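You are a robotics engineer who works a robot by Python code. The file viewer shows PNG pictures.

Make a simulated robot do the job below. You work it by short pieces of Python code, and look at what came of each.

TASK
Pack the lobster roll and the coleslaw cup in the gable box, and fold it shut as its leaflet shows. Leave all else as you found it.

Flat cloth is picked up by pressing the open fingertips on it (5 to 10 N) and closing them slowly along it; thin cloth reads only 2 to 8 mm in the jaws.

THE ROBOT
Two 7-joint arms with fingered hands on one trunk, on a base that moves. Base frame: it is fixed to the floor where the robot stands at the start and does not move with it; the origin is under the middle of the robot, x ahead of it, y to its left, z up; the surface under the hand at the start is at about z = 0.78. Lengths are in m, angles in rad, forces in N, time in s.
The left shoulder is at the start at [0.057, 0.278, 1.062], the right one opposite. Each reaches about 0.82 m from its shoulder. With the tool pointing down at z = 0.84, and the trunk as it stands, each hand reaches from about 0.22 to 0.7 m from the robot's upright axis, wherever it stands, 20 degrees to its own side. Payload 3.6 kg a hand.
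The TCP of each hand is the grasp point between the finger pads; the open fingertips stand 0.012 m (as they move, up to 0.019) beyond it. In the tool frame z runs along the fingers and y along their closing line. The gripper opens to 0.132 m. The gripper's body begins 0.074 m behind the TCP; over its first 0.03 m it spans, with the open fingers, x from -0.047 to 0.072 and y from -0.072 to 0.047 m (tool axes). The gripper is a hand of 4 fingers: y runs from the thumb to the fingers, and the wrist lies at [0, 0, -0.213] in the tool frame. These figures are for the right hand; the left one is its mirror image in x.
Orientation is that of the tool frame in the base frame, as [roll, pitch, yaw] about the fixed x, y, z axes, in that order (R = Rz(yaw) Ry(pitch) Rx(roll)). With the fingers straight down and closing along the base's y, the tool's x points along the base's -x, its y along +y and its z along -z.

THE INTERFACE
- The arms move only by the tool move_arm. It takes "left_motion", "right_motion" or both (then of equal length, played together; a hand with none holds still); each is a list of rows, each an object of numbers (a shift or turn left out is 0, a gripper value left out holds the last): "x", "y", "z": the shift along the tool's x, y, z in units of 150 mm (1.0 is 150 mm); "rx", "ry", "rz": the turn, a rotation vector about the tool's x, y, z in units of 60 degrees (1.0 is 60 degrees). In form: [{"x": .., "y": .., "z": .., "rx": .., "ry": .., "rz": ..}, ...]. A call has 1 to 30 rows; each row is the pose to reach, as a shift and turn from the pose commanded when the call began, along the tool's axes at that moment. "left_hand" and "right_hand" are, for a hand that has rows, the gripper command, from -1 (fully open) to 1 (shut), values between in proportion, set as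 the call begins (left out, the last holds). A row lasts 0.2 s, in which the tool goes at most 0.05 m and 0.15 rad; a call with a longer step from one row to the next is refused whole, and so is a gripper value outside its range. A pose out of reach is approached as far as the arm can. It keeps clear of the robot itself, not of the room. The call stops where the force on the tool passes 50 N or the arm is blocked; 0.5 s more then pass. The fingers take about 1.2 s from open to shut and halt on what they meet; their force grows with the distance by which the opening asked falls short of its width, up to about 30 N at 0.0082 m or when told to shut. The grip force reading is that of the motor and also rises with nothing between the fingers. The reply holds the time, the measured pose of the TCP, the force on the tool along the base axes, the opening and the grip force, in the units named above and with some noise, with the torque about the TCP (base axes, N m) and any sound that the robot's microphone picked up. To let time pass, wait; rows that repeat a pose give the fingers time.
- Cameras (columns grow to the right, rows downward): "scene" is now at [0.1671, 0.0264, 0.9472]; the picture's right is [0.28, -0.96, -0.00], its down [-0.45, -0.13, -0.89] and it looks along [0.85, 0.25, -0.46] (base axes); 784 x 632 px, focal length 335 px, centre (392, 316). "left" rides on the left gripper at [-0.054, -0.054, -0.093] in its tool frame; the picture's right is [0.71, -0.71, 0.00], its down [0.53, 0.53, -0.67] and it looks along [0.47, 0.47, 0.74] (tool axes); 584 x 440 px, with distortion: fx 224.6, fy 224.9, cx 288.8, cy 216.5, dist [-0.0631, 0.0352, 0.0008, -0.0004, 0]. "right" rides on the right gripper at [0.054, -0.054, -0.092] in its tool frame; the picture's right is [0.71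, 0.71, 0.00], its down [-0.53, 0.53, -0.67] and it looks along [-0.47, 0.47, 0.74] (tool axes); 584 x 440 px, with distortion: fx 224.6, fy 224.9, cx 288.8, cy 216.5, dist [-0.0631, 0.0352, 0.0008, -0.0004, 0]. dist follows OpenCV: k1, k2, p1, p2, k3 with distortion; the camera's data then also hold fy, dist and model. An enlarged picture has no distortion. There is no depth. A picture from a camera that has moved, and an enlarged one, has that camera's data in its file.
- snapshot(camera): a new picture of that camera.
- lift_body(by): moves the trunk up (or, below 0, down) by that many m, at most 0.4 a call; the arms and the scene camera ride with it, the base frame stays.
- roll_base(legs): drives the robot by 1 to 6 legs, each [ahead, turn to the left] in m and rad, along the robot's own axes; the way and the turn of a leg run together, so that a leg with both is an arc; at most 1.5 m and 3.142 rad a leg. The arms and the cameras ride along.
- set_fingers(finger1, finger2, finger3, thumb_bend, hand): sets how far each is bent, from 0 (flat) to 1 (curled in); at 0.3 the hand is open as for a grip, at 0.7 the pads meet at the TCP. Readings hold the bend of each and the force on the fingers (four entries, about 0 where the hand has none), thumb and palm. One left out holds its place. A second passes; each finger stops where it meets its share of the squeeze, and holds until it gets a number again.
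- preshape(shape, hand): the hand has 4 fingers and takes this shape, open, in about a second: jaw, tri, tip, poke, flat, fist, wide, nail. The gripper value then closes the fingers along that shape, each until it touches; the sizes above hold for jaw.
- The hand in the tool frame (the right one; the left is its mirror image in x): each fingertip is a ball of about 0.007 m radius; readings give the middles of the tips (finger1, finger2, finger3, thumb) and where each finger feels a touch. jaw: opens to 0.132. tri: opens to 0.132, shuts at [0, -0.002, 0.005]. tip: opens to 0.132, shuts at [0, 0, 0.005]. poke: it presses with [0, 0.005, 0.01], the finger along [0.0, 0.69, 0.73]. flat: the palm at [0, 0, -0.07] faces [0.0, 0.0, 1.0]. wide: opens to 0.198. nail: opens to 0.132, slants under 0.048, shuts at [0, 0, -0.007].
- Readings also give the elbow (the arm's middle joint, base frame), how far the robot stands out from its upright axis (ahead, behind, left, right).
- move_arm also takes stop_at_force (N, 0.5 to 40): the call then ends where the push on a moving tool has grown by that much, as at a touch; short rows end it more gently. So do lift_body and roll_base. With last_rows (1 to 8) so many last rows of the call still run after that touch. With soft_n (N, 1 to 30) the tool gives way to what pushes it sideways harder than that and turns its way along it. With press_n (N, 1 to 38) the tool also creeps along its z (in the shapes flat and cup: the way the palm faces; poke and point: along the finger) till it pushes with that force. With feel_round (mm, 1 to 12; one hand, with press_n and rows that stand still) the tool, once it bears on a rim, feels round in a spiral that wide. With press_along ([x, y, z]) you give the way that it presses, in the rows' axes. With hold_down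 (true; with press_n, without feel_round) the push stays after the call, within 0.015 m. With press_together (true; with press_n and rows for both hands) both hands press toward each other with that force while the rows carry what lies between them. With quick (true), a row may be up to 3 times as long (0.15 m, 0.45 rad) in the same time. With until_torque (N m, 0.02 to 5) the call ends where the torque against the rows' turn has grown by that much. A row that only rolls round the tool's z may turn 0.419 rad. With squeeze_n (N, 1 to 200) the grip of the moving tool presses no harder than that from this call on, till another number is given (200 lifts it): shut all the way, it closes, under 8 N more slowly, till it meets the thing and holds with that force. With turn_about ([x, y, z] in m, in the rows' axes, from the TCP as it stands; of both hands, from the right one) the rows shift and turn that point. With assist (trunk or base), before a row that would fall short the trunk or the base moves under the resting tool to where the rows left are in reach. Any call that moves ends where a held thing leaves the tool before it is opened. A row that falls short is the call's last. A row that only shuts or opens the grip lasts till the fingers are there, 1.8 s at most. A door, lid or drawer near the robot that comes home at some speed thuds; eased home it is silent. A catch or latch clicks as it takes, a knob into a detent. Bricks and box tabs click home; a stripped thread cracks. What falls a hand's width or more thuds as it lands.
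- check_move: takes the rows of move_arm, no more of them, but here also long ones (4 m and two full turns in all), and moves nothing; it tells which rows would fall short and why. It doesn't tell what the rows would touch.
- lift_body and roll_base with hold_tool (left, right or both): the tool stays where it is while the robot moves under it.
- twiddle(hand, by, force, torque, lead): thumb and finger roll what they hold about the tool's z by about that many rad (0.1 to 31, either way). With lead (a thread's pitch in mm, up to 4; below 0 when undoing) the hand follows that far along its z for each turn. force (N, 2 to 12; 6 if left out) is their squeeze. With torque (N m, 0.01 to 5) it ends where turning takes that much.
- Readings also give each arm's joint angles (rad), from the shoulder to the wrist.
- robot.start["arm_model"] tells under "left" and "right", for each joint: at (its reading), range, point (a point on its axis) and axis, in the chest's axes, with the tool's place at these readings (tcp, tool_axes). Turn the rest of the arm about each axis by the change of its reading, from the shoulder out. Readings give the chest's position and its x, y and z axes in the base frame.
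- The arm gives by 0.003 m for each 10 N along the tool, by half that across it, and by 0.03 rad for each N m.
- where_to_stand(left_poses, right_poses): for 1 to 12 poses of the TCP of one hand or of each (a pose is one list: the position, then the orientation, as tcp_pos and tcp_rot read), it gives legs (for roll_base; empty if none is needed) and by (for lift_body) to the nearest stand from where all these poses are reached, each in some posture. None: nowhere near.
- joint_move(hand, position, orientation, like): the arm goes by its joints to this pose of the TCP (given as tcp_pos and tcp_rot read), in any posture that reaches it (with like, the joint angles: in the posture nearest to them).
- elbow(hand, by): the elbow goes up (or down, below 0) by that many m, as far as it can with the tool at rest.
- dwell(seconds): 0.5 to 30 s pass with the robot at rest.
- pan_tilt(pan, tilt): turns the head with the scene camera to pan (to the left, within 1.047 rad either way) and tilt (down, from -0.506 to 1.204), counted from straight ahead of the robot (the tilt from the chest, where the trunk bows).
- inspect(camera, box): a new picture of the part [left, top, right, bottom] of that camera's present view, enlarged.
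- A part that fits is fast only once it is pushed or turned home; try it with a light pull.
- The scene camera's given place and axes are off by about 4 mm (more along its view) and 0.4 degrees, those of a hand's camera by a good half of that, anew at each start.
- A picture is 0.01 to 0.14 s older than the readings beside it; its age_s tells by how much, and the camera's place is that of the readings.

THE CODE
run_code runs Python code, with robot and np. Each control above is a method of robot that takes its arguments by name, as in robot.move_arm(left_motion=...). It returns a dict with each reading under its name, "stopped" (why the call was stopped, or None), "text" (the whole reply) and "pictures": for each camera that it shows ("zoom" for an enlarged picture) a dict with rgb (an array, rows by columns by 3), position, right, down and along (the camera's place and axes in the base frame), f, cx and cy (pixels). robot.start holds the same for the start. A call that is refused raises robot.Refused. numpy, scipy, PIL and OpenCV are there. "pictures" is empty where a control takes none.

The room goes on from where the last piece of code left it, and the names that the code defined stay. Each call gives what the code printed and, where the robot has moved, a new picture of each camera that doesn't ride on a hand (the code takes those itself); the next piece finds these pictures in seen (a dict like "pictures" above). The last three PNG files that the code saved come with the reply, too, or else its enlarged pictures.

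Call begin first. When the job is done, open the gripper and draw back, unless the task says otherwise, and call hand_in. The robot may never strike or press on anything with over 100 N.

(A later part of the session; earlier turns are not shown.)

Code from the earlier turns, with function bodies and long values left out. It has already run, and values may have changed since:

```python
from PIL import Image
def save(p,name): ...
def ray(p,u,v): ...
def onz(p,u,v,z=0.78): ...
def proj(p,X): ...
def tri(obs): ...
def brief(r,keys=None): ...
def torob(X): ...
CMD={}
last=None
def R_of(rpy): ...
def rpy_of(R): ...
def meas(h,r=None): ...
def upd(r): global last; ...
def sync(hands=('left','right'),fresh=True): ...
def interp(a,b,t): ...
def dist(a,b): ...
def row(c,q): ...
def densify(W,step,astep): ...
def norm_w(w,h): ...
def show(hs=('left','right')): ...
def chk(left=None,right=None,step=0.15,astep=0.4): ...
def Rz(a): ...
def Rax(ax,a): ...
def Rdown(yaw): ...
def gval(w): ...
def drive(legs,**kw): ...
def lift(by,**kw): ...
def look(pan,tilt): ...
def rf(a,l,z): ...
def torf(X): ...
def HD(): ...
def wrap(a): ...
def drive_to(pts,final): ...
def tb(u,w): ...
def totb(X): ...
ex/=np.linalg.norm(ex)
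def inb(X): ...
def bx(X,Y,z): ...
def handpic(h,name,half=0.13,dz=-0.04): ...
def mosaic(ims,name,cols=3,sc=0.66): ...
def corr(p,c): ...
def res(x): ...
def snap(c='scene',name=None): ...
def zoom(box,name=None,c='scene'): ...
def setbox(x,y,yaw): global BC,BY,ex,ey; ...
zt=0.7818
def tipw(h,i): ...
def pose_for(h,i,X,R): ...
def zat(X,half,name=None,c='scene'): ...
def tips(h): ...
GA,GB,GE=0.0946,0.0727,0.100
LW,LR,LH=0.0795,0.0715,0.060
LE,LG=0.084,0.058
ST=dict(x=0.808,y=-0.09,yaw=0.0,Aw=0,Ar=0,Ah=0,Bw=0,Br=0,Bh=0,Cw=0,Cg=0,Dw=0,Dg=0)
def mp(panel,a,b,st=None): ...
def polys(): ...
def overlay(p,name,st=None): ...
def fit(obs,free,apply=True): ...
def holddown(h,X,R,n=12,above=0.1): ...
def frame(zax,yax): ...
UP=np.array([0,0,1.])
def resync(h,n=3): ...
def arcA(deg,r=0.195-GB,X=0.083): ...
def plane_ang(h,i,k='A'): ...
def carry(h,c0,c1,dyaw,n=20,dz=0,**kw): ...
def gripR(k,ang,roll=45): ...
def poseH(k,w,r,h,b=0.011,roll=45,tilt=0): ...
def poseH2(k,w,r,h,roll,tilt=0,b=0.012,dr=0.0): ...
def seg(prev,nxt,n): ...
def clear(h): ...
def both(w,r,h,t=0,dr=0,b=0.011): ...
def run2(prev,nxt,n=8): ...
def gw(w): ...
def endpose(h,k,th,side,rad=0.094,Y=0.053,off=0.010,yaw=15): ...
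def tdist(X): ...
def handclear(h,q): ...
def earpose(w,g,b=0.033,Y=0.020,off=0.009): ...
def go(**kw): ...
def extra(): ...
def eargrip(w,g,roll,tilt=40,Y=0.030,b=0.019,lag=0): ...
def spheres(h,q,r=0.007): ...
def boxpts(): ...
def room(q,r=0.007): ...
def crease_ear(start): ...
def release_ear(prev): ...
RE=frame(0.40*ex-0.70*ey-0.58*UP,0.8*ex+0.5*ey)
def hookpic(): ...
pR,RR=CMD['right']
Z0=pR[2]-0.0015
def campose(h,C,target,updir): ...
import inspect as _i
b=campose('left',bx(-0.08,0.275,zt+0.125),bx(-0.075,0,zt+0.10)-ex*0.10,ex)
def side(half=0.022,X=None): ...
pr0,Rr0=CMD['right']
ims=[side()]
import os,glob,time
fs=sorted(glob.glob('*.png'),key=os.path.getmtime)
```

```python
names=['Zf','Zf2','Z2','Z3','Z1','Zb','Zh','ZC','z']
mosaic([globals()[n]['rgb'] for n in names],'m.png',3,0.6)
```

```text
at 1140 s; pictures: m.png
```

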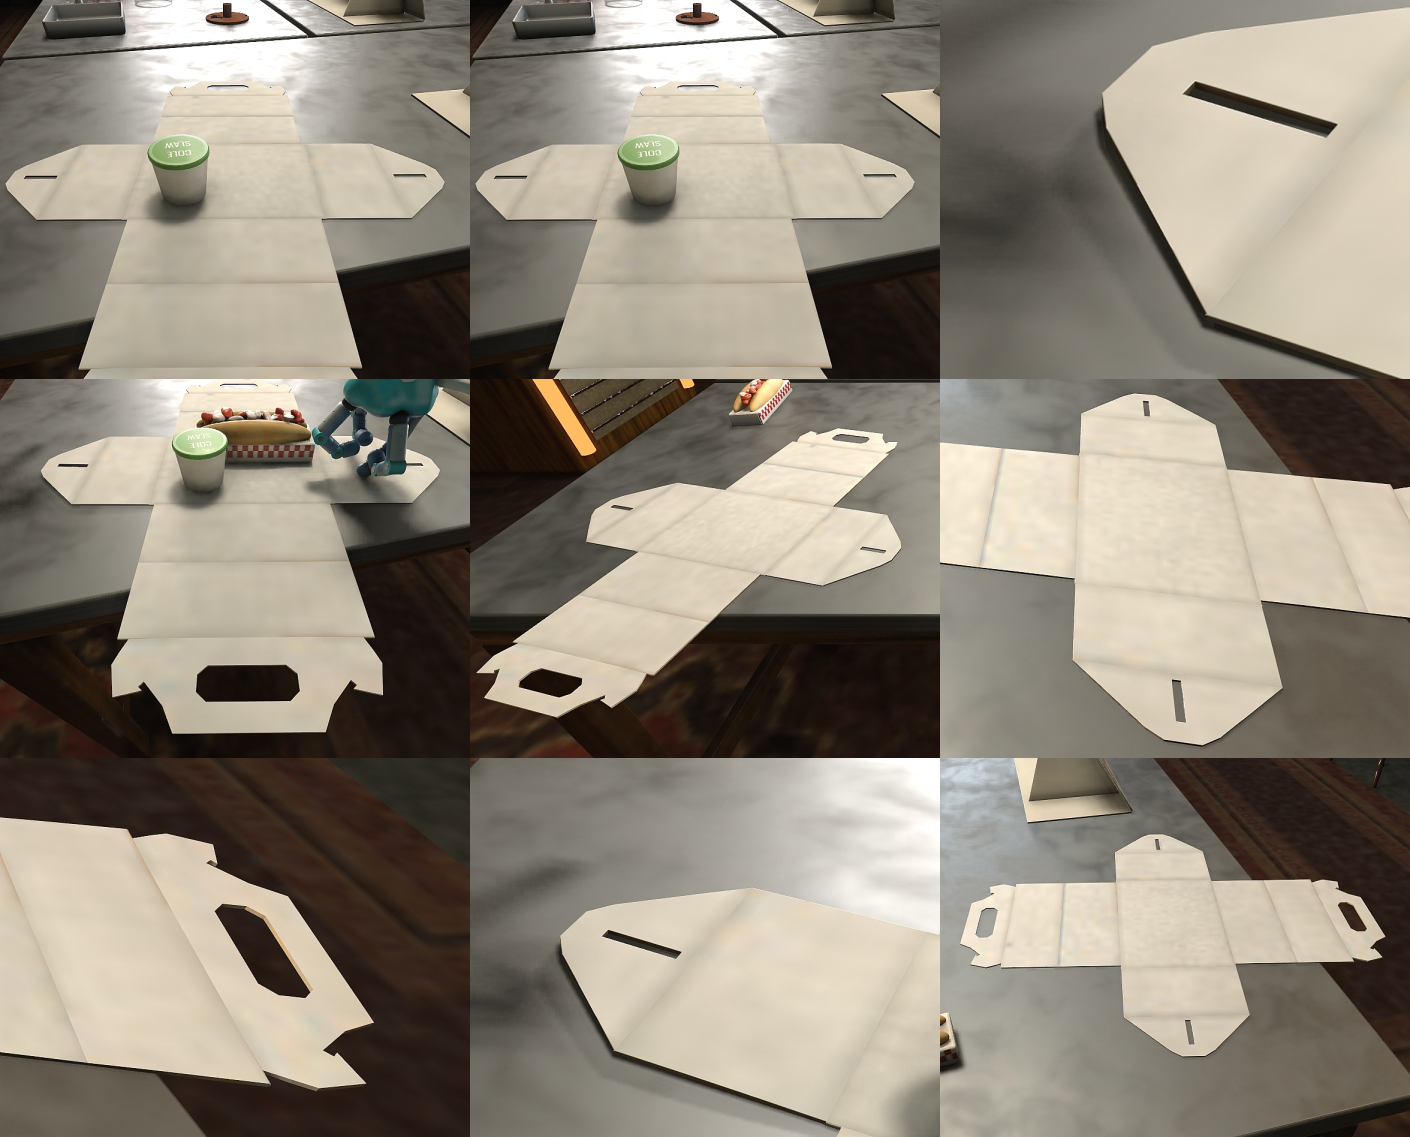

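```python
go(left=[(bx(-0.11,0.21,0.94),b[1]),(bx(-0.10,0.25,0.97),RE)],step=0.02,astep=0.1,hold=1)
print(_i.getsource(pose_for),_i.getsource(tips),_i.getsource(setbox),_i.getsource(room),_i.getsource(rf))
c0=np.array([ST['x'],ST['y']])
carry('right',c0,c0,-np.pi/2,n=32)
ST['yaw']-=np.pi/2; setbox(ST['x'],ST['y'],ST['yaw']); ST.update(Cw=94,Cg=31)
Z=zat(bx(0,0,zt+0.07),0.13,'z.png'); overlay(Z,'o.png')
```

```text
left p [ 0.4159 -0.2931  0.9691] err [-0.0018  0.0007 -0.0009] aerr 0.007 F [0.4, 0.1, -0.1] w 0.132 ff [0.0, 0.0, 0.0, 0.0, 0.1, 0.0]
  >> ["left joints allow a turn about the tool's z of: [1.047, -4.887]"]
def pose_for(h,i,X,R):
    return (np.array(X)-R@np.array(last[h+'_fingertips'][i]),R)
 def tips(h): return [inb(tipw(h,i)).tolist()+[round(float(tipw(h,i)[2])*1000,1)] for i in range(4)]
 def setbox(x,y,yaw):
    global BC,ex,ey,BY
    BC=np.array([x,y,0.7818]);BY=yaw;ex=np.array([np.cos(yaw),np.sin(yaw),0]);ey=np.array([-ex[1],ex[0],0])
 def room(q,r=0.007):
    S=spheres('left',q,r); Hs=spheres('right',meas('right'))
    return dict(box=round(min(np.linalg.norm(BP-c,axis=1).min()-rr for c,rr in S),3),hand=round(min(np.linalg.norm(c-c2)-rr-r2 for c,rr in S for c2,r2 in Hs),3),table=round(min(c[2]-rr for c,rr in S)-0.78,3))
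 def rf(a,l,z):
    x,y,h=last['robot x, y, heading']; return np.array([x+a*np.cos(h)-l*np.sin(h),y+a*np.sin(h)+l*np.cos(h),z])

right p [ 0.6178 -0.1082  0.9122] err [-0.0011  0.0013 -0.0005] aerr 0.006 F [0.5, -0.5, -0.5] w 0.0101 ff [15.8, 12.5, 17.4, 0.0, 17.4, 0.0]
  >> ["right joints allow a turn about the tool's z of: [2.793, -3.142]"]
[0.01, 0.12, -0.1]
at 1154 s; pictures: scene, z.png, o.png
```

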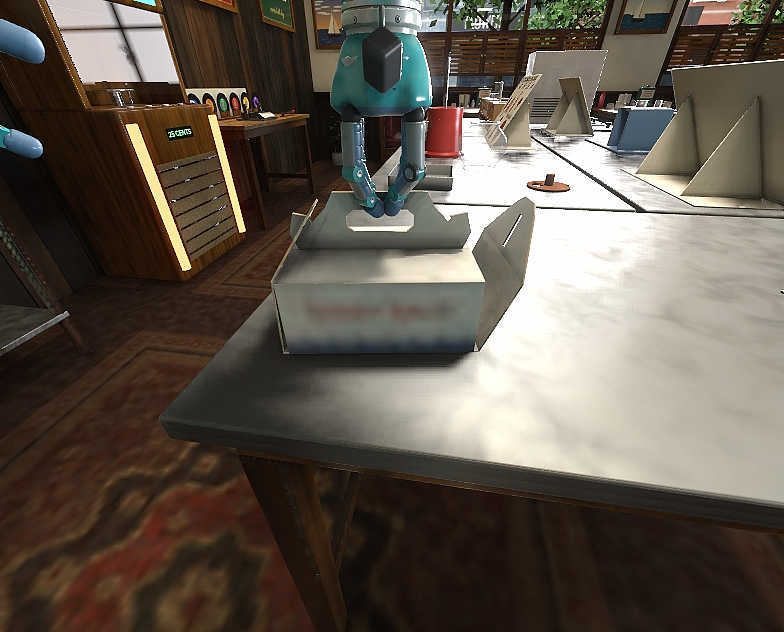

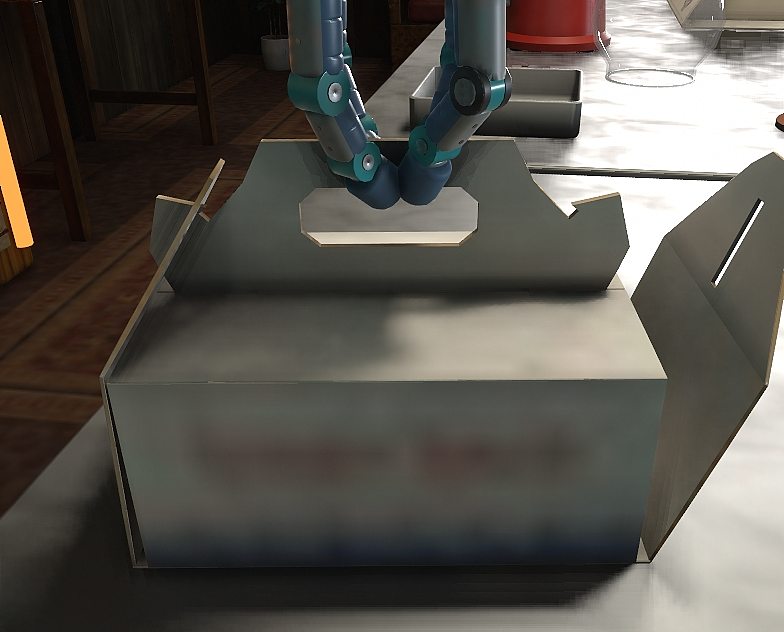

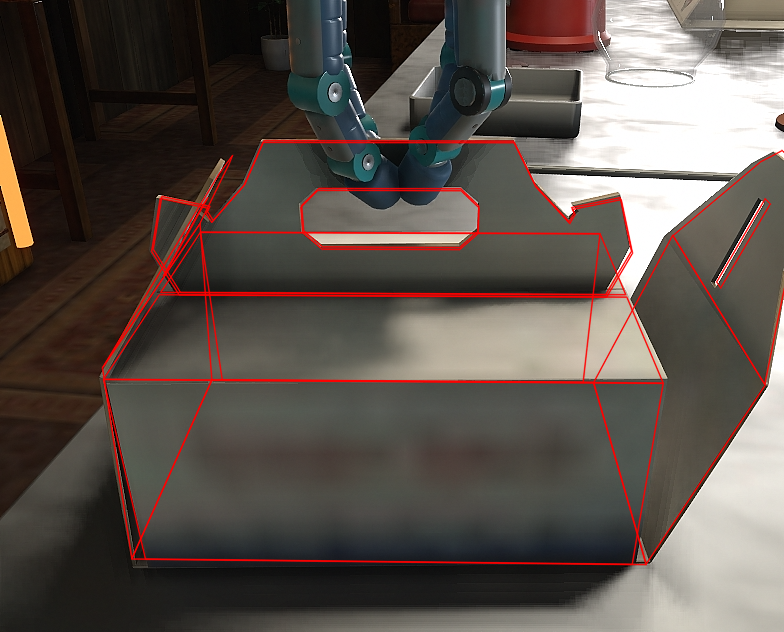

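```python
ZA=zat(bx(-0.08,0,zt+0.11),0.035,'a.png')
ZB=zat(bx(0.08,0,zt+0.11),0.035,'b.png')
print(ZA['f'],ZA['position'],inb(ZA['position']))
Rz_=zoom([390,140,480,210],'c.png','right')
```

```text
3098.0 [ 0.7542 -0.4158  1.0056] [  19.3 -335.8]
at 1154 s; pictures: a.png, b.png, c.png
```

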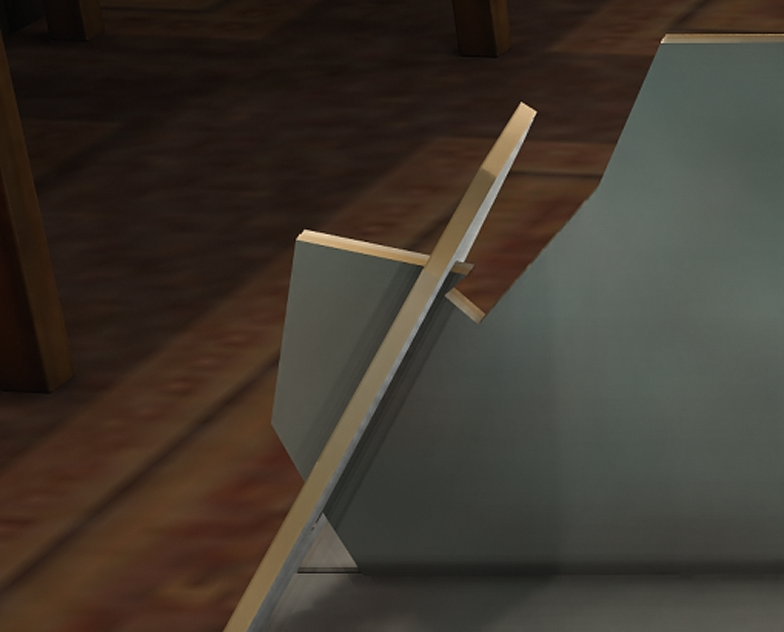

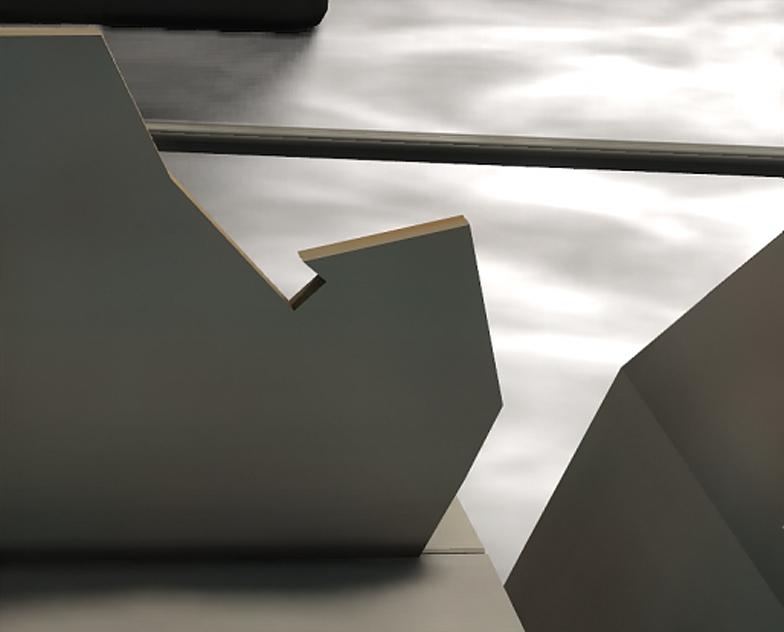

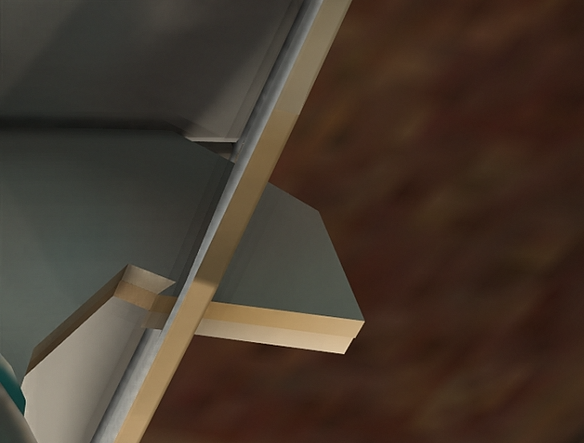

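```python
upd(robot.preshape(shape='poke',hand='left'))
print(last['left_fingertips'])
RT=Rz(np.radians(-15))@RE
def gp(w,g,b,Y,off,R,i=3):
    st=dict(ST); st.update(Cw=w,Cg=g); a=np.radians(w+g); n=ex*np.sin(a)+UP*np.cos(a)
    return pose_for('left',i,mp('Cg',Y,b,st)-n*off,R)
q=gp(93,30,0.051,0.006,0.009,RT); a=np.radians(123); n=ex*np.sin(a)+UP*np.cos(a)
print(n, RT[:,2]@n, [(round(float((q[0]+RT@np.array(t)-q[0]-RT@np.array(last['left_fingertips'][3]))@n),3)) for t in last['left_fingertips']])
print(room(q))
chk(left=[gp(93,30,0.051,0.006,0.06,RT),q,gp(93,45,0.051,0.006,0.009,RT)])
```

```text
[[-0.018, -0.0006, -0.0256], [-0.0006, 0.0177, -0.0227], [0.0165, -0.0004, -0.0244], [0.0, 0.0005, 0.0055]]
[ 0.7814  0.3045 -0.5446] 0.9764442505832157 [-0.03, -0.031, -0.029, 0.0]
{'box': np.float64(0.039), 'hand': np.float64(0.038), 'table': np.float64(0.115)}
every row is in reach
left fingertips at the last pose, as now bent (base frame): [[0.539, -0.136, 0.938], [0.522, -0.127, 0.922], [0.524, -0.149, 0.909], [0.551, -0.128, 0.906]]
at 1155 s; pictures: scene
```

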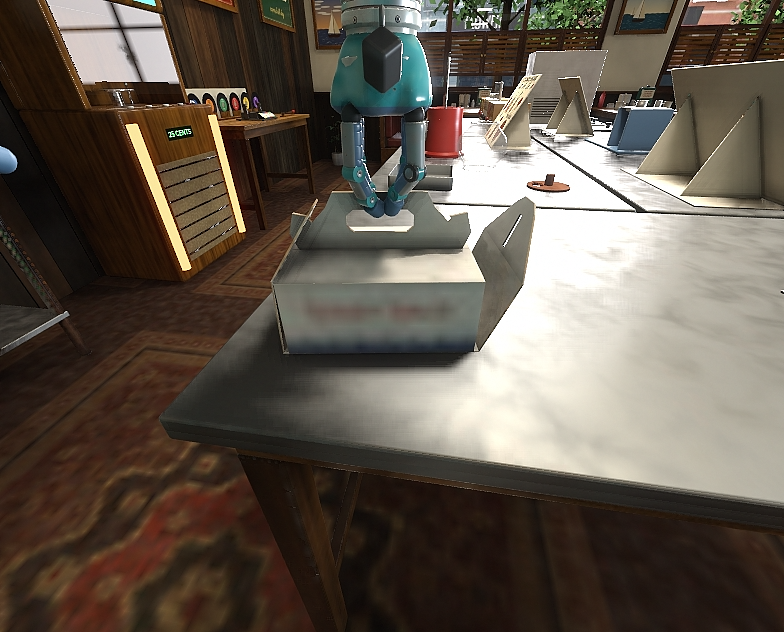

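```python
go(left=[gp(93,30,0.051,0.006,0.07,RT),gp(93,30,0.051,0.006,0.02,RT)],step=0.012,hold=2)
resync('left',2)
print(last['left_fingertips'],last['left_mean force'])
Z=zat(bx(-0.085,0,zt+0.12),0.06,'a.png')
```

```text
left p [ 0.5279 -0.1382  0.9207] err [-0.0021 -0.0002 -0.0019] aerr 0.007 F [-0.1, 0.0, -0.3] w 0.0 ff [0.0, 0.0, 0.0, 0.1, 0.0, 0.1]
  >> ["left joints allow a turn about the tool's z of: [0.873, -5.411]"]
[[-0.0193, -0.001, -0.027], [0.0004, 0.0186, -0.0268], [0.0188, 0.0003, -0.0266], [0.0, 0.0005, 0.0055]] [-0.35, -0.09, -0.33]
at 1161 s; pictures: scene, a.png
```

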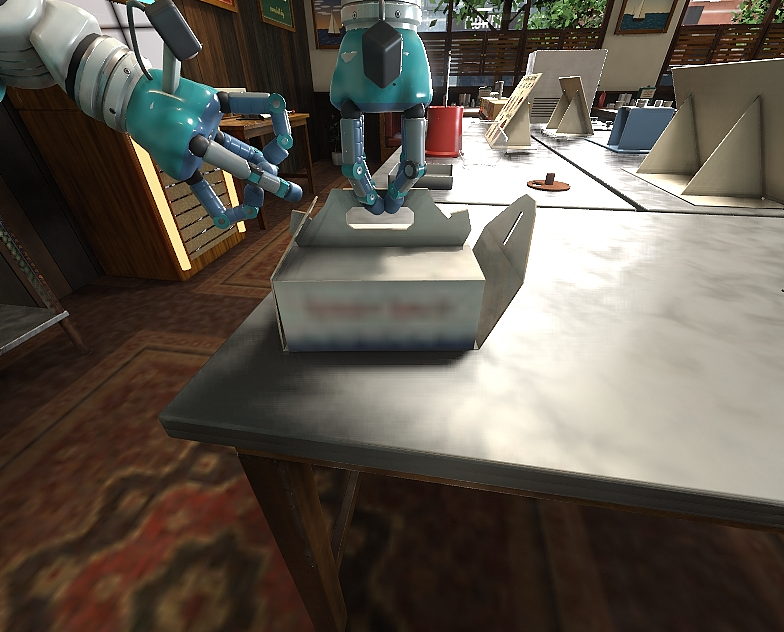

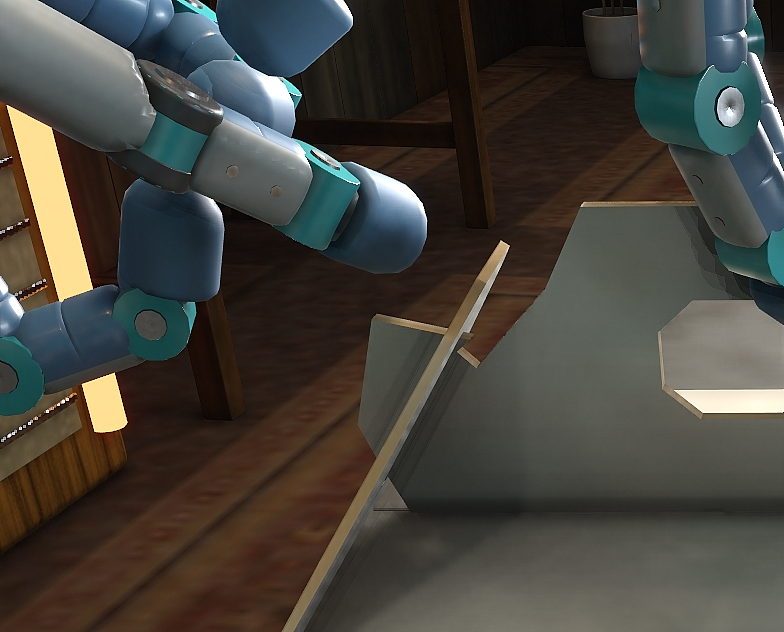

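```python
ims=[]
def hook(): ims.append(zat(bx(-0.075,0,zt+0.115),0.028)['rgb'])
go(left=gp(93,30,0.053,0.006,0.010,RT),step=0.003,hold=2,quiet=True)
for off in [0.008,0.006,0.004,0.002,0.0,-0.002,-0.004,-0.006,-0.008]:
    go(left=gp(93,30,0.053,0.006,off,RT),step=0.001,hold=3,quiet=True)
    F=np.array(last['left_mean force']); print(off,round(float(-F@n),1),F,last['left_finger forces'],last['left_fingertips'][3],last['right_mean force'],extra())
    hook()
    if np.linalg.norm(F)>8 or any('click' in e for e in extra()): break
mosaic(ims,'m.png',3,0.6)
```

```text
0.008 0.3 [-0.44 -0.28 -0.25] [0.0, 0.1, 0.1, 0.0, 0.1, 0.0] [0.0, 0.0005, 0.0055] [0.0, -0.04, -0.07] []
0.006 1.4 [-1.17 -0.6   0.59] [0.0, 0.0, 0.0, 0.0, 1.5, 0.0] [0.0004, 0.0002, 0.0056] [0.83, 0.61, 0.01] []
0.004 2.4 [-2.33 -1.16  0.42] [0.1, 0.0, 0.0, 0.0, 2.9, 0.1] [0.0004, 0.0002, 0.0056] [2.33, 0.88, 0.25] []
0.002 4.7 [-4.09 -1.42  2.  ] [0.0, 0.1, 0.1, 0.1, 4.8, 0.0] [0.0004, 0.0002, 0.0056] [3.99, 1.47, 0.05] []
0.0 7.3 [-6.05 -2.43  3.38] [0.0, 0.0, 0.0, 0.1, 8.7, 0.0] [0.0004, 0.0002, 0.0056] [5.31, 1.88, 0.0] []
-0.002 8.5 [-7.05 -1.93  4.48] [0.0, 0.0, 0.0, 0.0, 8.9, 0.0] [0.0004, 0.0002, 0.0056] [6.14, 2.04, -0.12] []
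at 1172 s; pictures: scene, m.png
```

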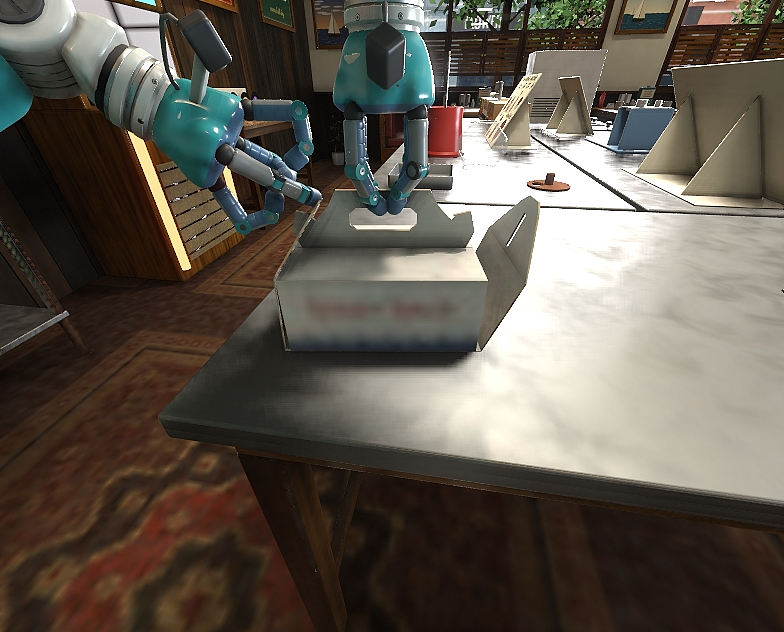

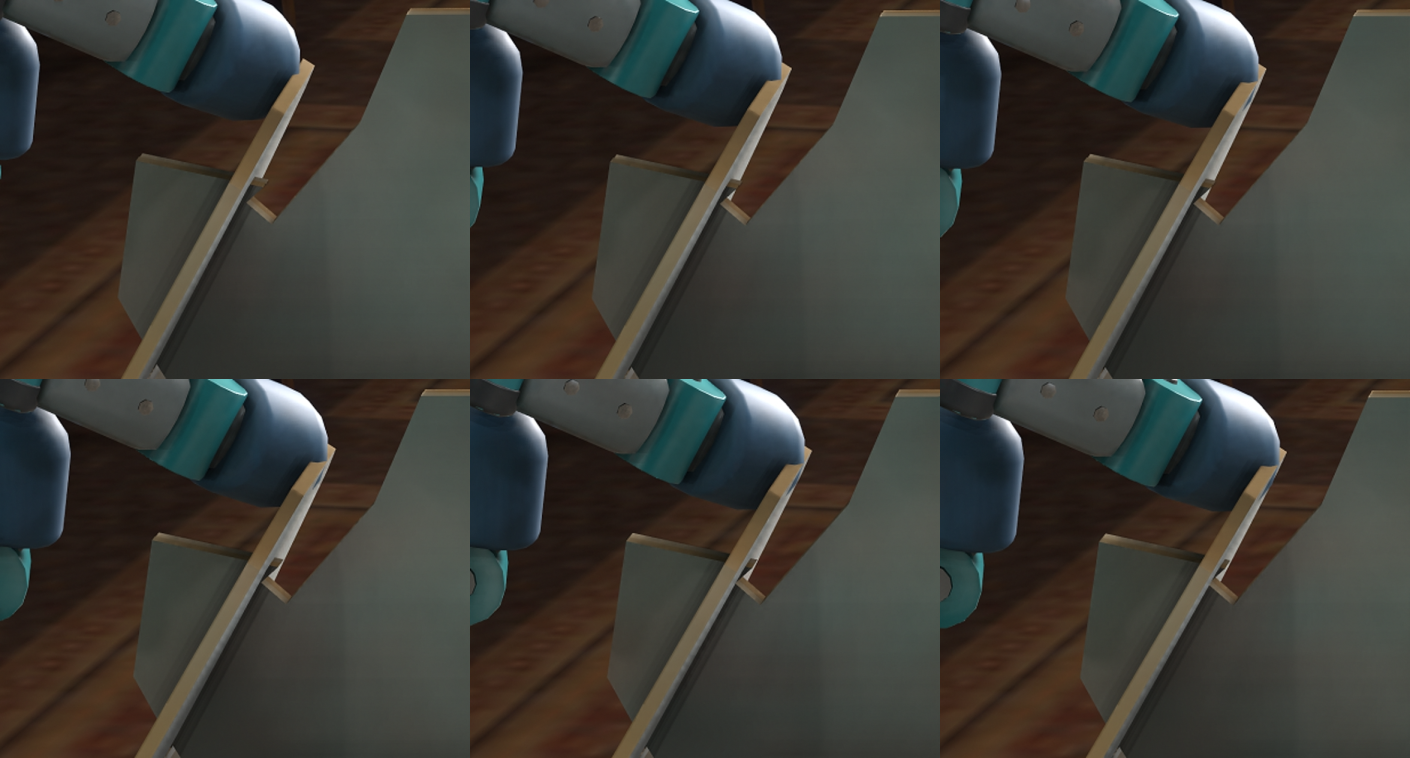

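```python
ZA=zat(bx(-0.07,0,zt+0.115),0.02,'a.png')
Rz_=zoom([390,140,480,210],'c.png','right')
Lz=snap('left','l.png')
```

```text
at 1172 s; pictures: a.png, c.png, l.png
```

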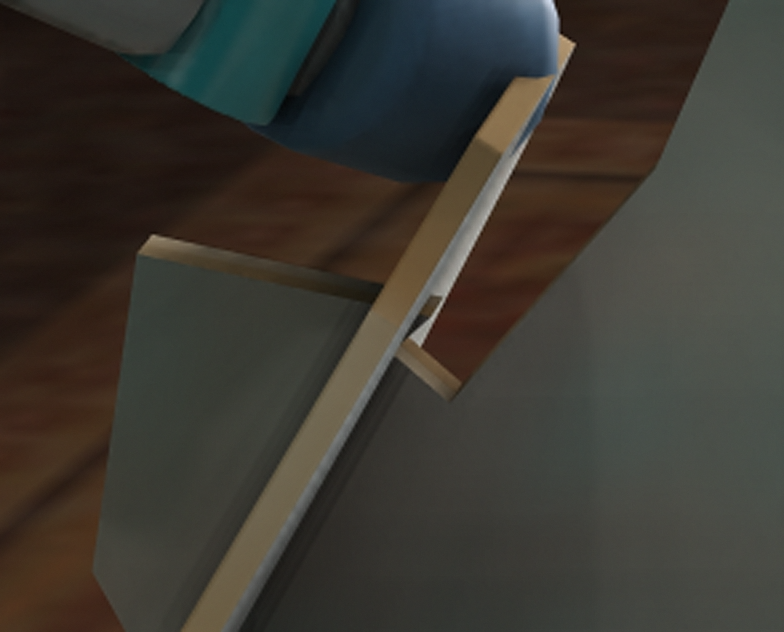

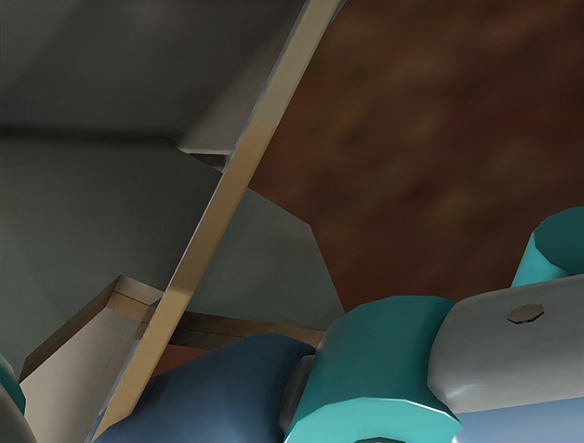

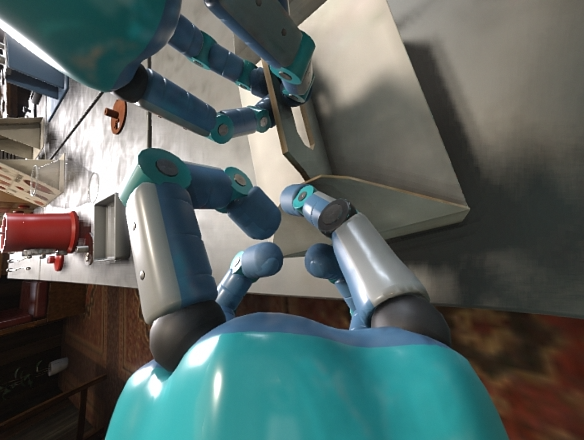

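```python
ims=[]
def hook(): ims.append(zat(bx(-0.068,0,zt+0.115),0.02)['rgb'])
pr1,Rr1=CMD['right']
go(right=(pr1-UP*0.004,Rr1),step=0.001,hold=3,quiet=True); print(last['right_tcp_pos'],last['right_mean force'],last['left_contact_force'],extra()); hook()
for off in [-0.004,-0.006,-0.008,-0.010,-0.012]:
    go(left=gp(93,30,0.052,0.006,off,RT),step=0.001,hold=3,quiet=True)
    F=np.array(last['left_mean force']); print(off,round(float(-F@n),1),F,last['left_finger forces'],last['left_fingertips'][3],last['right_mean force'],last['right_tcp_pos'],extra())
    hook()
    if np.linalg.norm(F)>12 or any('click' in e for e in extra()): break
mosaic(ims,'m.png',3,0.6)
```

```text
[0.6178, -0.1089, 0.9104] [3.38, 2.26, 0.22] [-0.7, -0.3, 1.0] ['heard: click, click, click']
-0.004 1.3 [-0.74 -0.33  1.05] [0.1, 0.0, 0.1, 0.0, 1.9, 0.0] [0.0001, 0.0011, 0.0058] [-0.44, 0.49, 1.28] [0.6177, -0.1091, 0.9102] []
-0.006 4.2 [-3.12 -0.1   3.1 ] [0.1, 0.0, 0.1, 0.0, 5.2, 0.0] [0.0004, 0.0009, 0.0034] [0.05, 0.27, 2.44] [0.6178, -0.1091, 0.9102] []
-0.008 12.0 [-8.61 -3.94  7.39] [0.1, 0.0, 0.0, 0.0, 12.2, 0.0] [-0.0002, 0.0009, 0.0052] [3.8, 1.71, 1.82] [0.6198, -0.1097, 0.9092] []
at 1180 s; pictures: scene, m.png
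```

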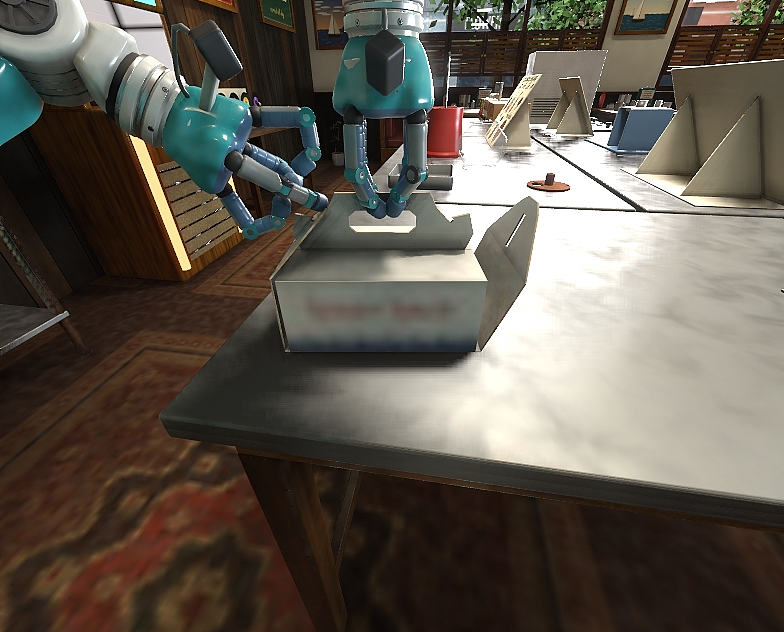

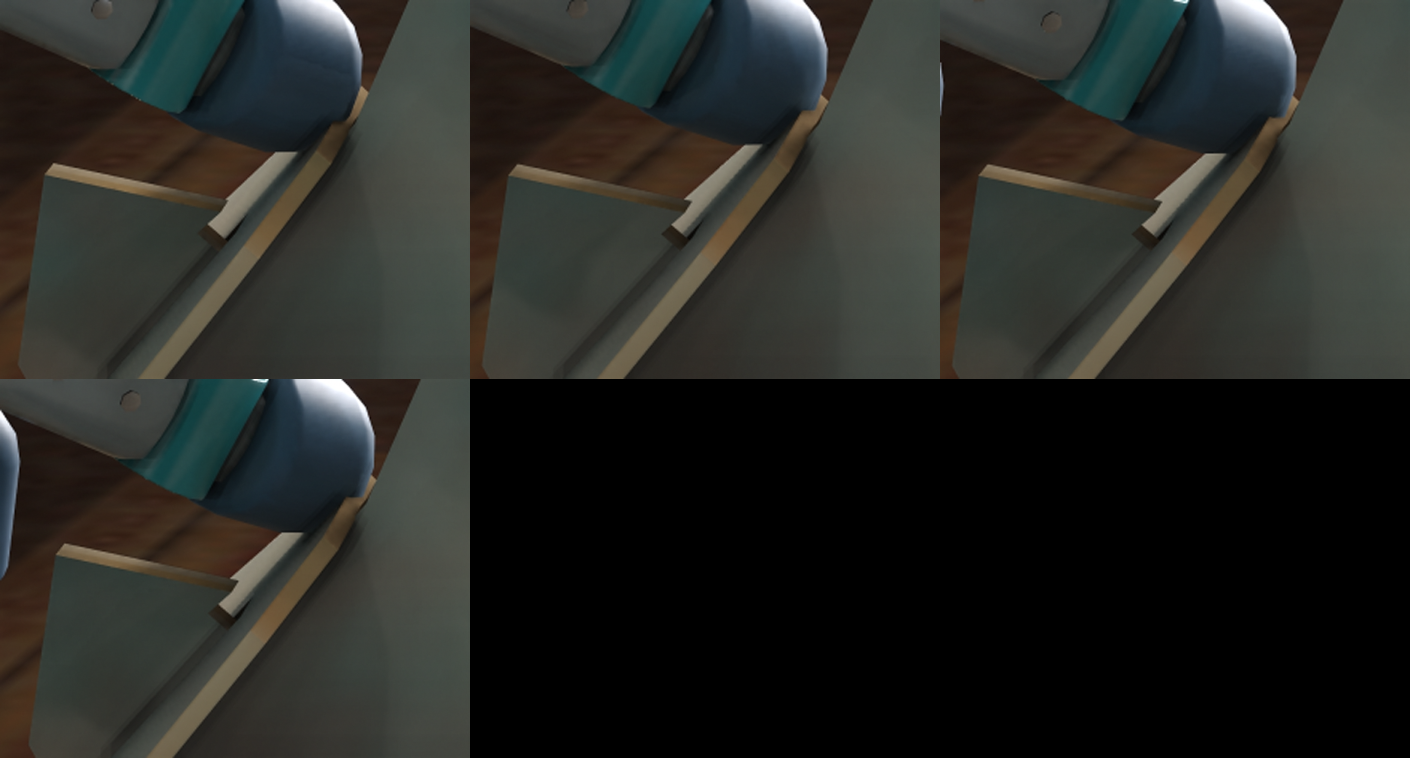

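```python
go(left=gp(93,30,0.052,0.006,-0.004,RT),step=0.002,hold=1,quiet=True)
go(right=(pr1-UP*0.001,Rr1),step=0.001,hold=3,quiet=True); print(last['right_tcp_pos'],last['right_mean force'],extra())
go(left=gp(93,30,0.052,0.006,0.02,RT),step=0.003,hold=1,quiet=True); print(extra())
go(left=gp(93,30,0.052,0.006,0.08,RT),step=0.015,hold=3,quiet=True); print(extra(),last['right_contact_force'])
ZA=zat(bx(-0.075,0,zt+0.11),0.035,'a.png')
Z=zat(bx(0,0,zt+0.07),0.13,'z.png')
```

```text
[0.6201, -0.1097, 0.9096] [2.31, 1.39, 0.16] []
[]
[] [-1.1, -1.1, -0.4]
at 1187 s; pictures: scene, a.png, z.png
```

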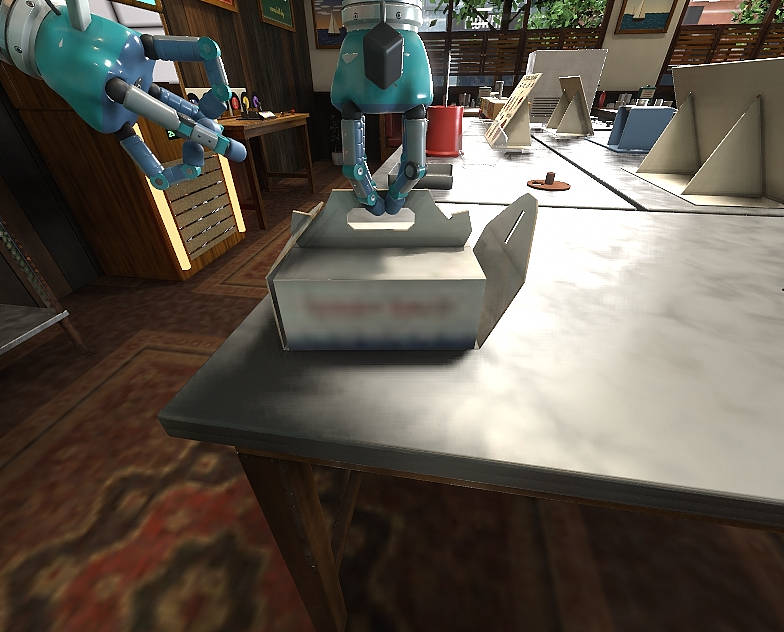

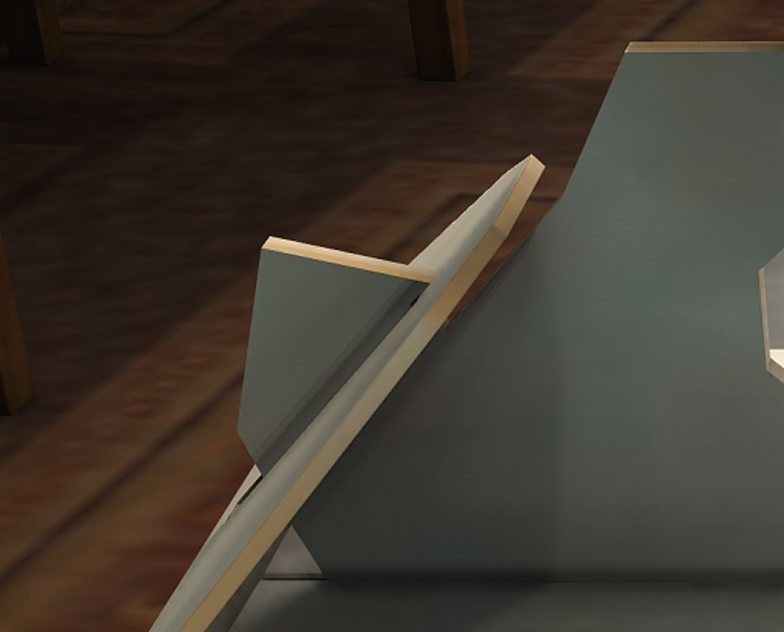

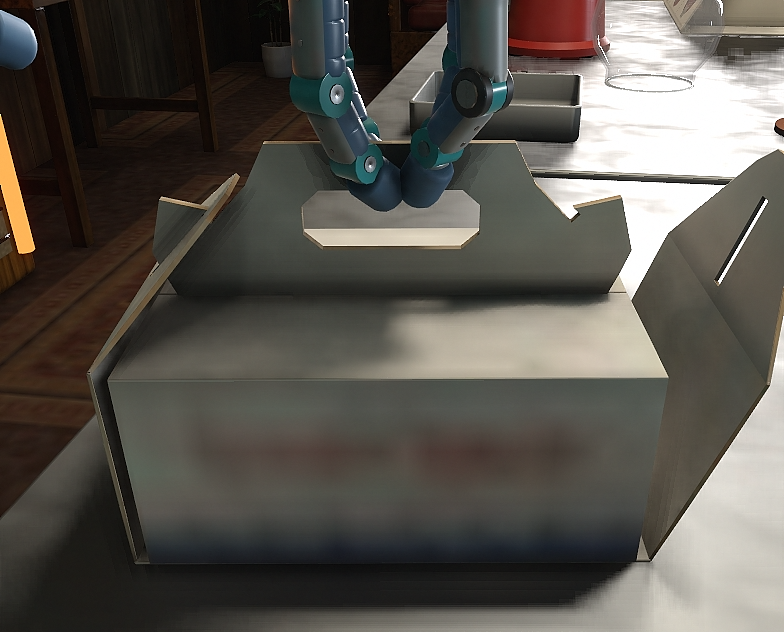

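```python
go(left=[(rf(0.42,0.27,0.97),RE)],step=0.02,astep=0.1,hold=1)
go(right=(pr1,Rr1),step=0.001,hold=2,quiet=True); print(last['right_tcp_pos'],last['right_mean force'],extra())
c0=np.array([ST['x'],ST['y']])
carry('right',c0,c0,-np.pi/2,n=32)
ST['yaw']+=np.pi/2; setbox(ST['x'],ST['y'],ST['yaw']); ST.update(Cw=70,Cg=0,Dw=90,Dg=45)
Z=zat(bx(-0.06,0,zt+0.07),0.11,'z.png'); overlay(Z,'o.png'); print(ST)
```

```text
left p [ 0.4189 -0.2724  0.9696] err [ 0.0019  0.0005 -0.0004] aerr 0.002 F [0.6, 0.0, -0.3] w 0.0 ff [0.0, 0.0, 0.0, 0.1, 0.1, 0.0]
  >> ["left joints allow a turn about the tool's z of: [1.047, -4.887]"]
[0.618, -0.1084, 0.9118] [-0.1, -0.05, 0.05] []
right p [ 0.6134 -0.1125  0.9125] err [-0.0013  0.0019 -0.0002] aerr 0.008 F [0.4, 0.5, -0.6] w 0.0099 ff [16.5, 13.9, 16.5, 0.1, 17.7, 0.0]
  >> ["right joints allow a turn about the tool's z of: [1.047, -4.712]"]
[-0.23, -0.42, 0.13]
{'x': 0.6143327429836278, 'y': -0.10984015650718164, 'yaw': 1.9423521058788598, 'Aw': 90, 'Ar': 90, 'Ah': 90, 'Bw': 90, 'Br': 90, 'Bh': 90, 'Cw': 70, 'Cg': 0, 'Dw': 90, 'Dg': 45}
at 1198 s; pictures: scene, z.png, o.png
```

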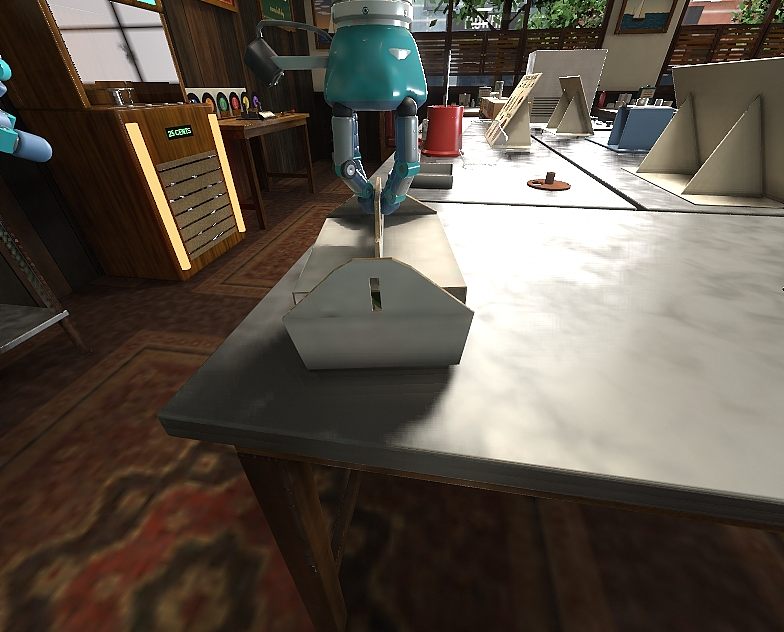

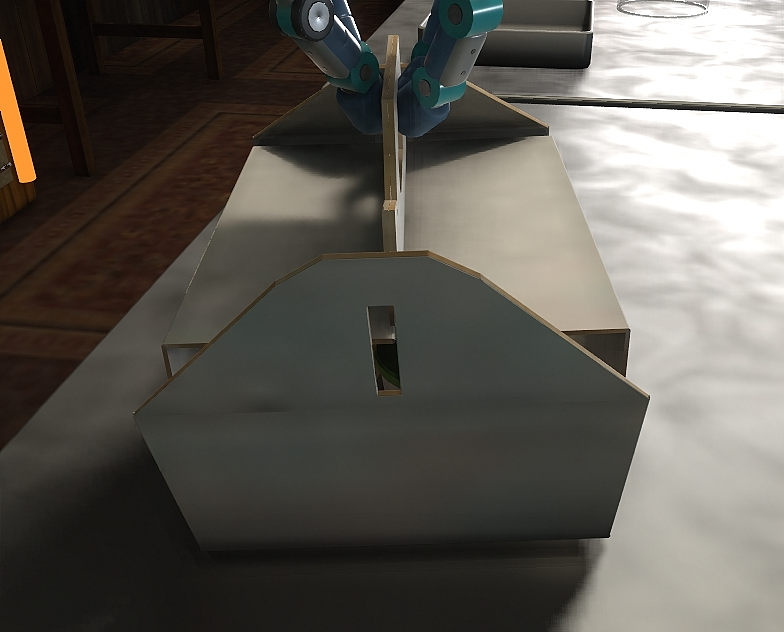

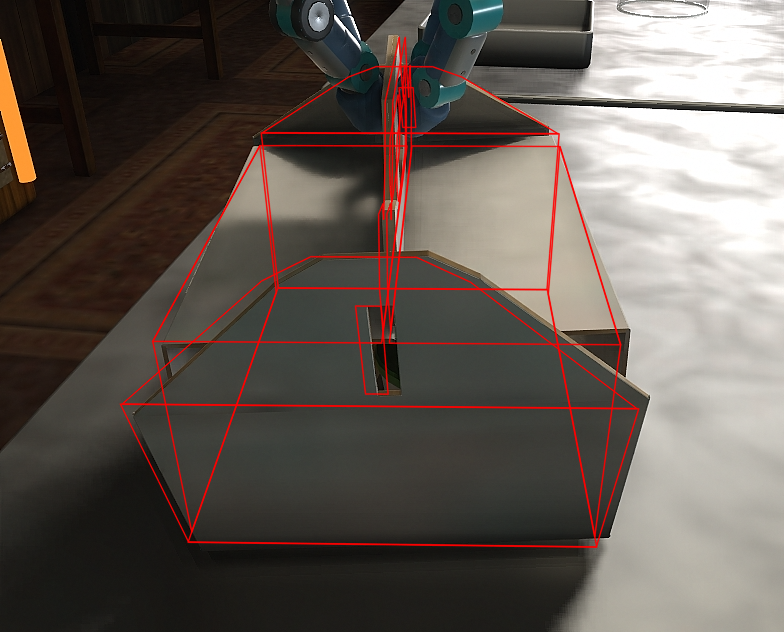

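```python
L=[('Cw',0.0725,LE,134,415),('Cw',-0.0725,LE,649,397),('Cw',0.0725,0,199,550),('Cw',-0.0725,0,610,537),
('Bw',-GA,LW,163,345),('Aw',-GA,LW,628,329),('Bw',GA,LW,254,147),('Aw',GA,LW,554,137),
('Cg',0.0031,0.0415,368,306),('Cg',-0.0031,0.0415,394,305),('Cg',0.0031,0.0058,376,395),('Cg',-0.0031,0.0058,401,394)]
fit([(Z,L)],['x','y','yaw','Cw','Cg'])
overlay(Z,'o.png'); print(last['right_mean force'],last['right_moment'],inb(meas('right')[0]))
```

```text
{'x': 0.6133, 'y': -0.1083, 'yaw': 1.9751, 'Cw': 69.0867, 'Cg': 1.2151} res [-1.9 -6.2  0.8  6.8 -3.1 -7.1 -7.9  1.5 -2.5 -3.1 -1.4  8.6 -1.9 -1.5
 -2.7  6.3  5.  -0.2  4.6  0.6  3.5 -1.   1.1 -0.2]
[-0.23, -0.42, 0.13] [0.01, -0.03, 0.0] [-3.9  1.5]
at 1198 s; pictures: o.png
```

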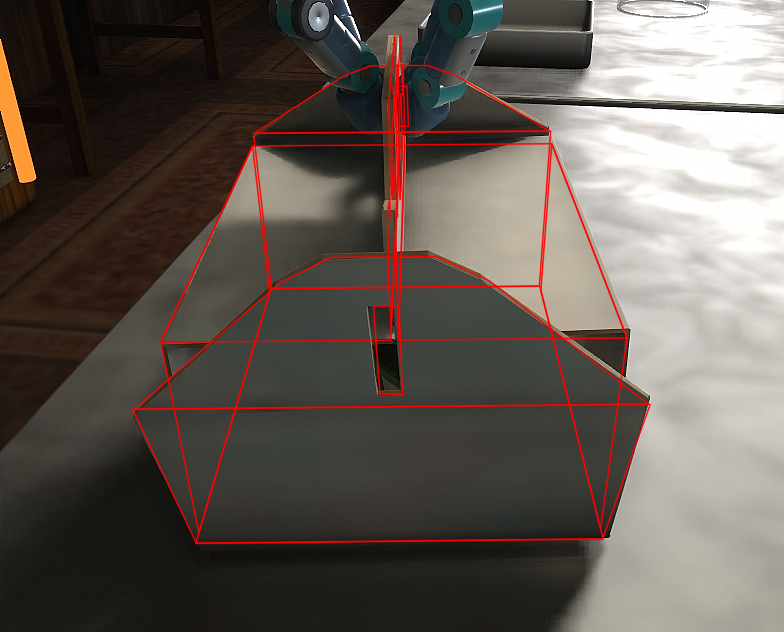

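```python
pr2,Rr2=CMD['right']
for dz in (0.001,0.002,0.003):
    go(right=(pr2-UP*dz,Rr2),step=0.001,hold=3,quiet=True); print(last['right_tcp_pos'],last['right_mean force'],last['right_moment'],extra())
Z=zat(bx(-0.06,0,zt+0.07),0.11,'z.png'); overlay(Z,'o.png');
```

```text
[0.6135, -0.1135, 0.9116] [0.23, 0.33, -0.08] [-0.01, 0.0, -0.02] []
[0.614, -0.1117, 0.9102] [0.57, 0.28, 0.09] [0.02, 0.02, 0.01] []
[0.6143, -0.1116, 0.9099] [1.08, 0.43, 0.17] [0.0, 0.03, 0.02] []
at 1202 s; pictures: scene, z.png, o.png
```

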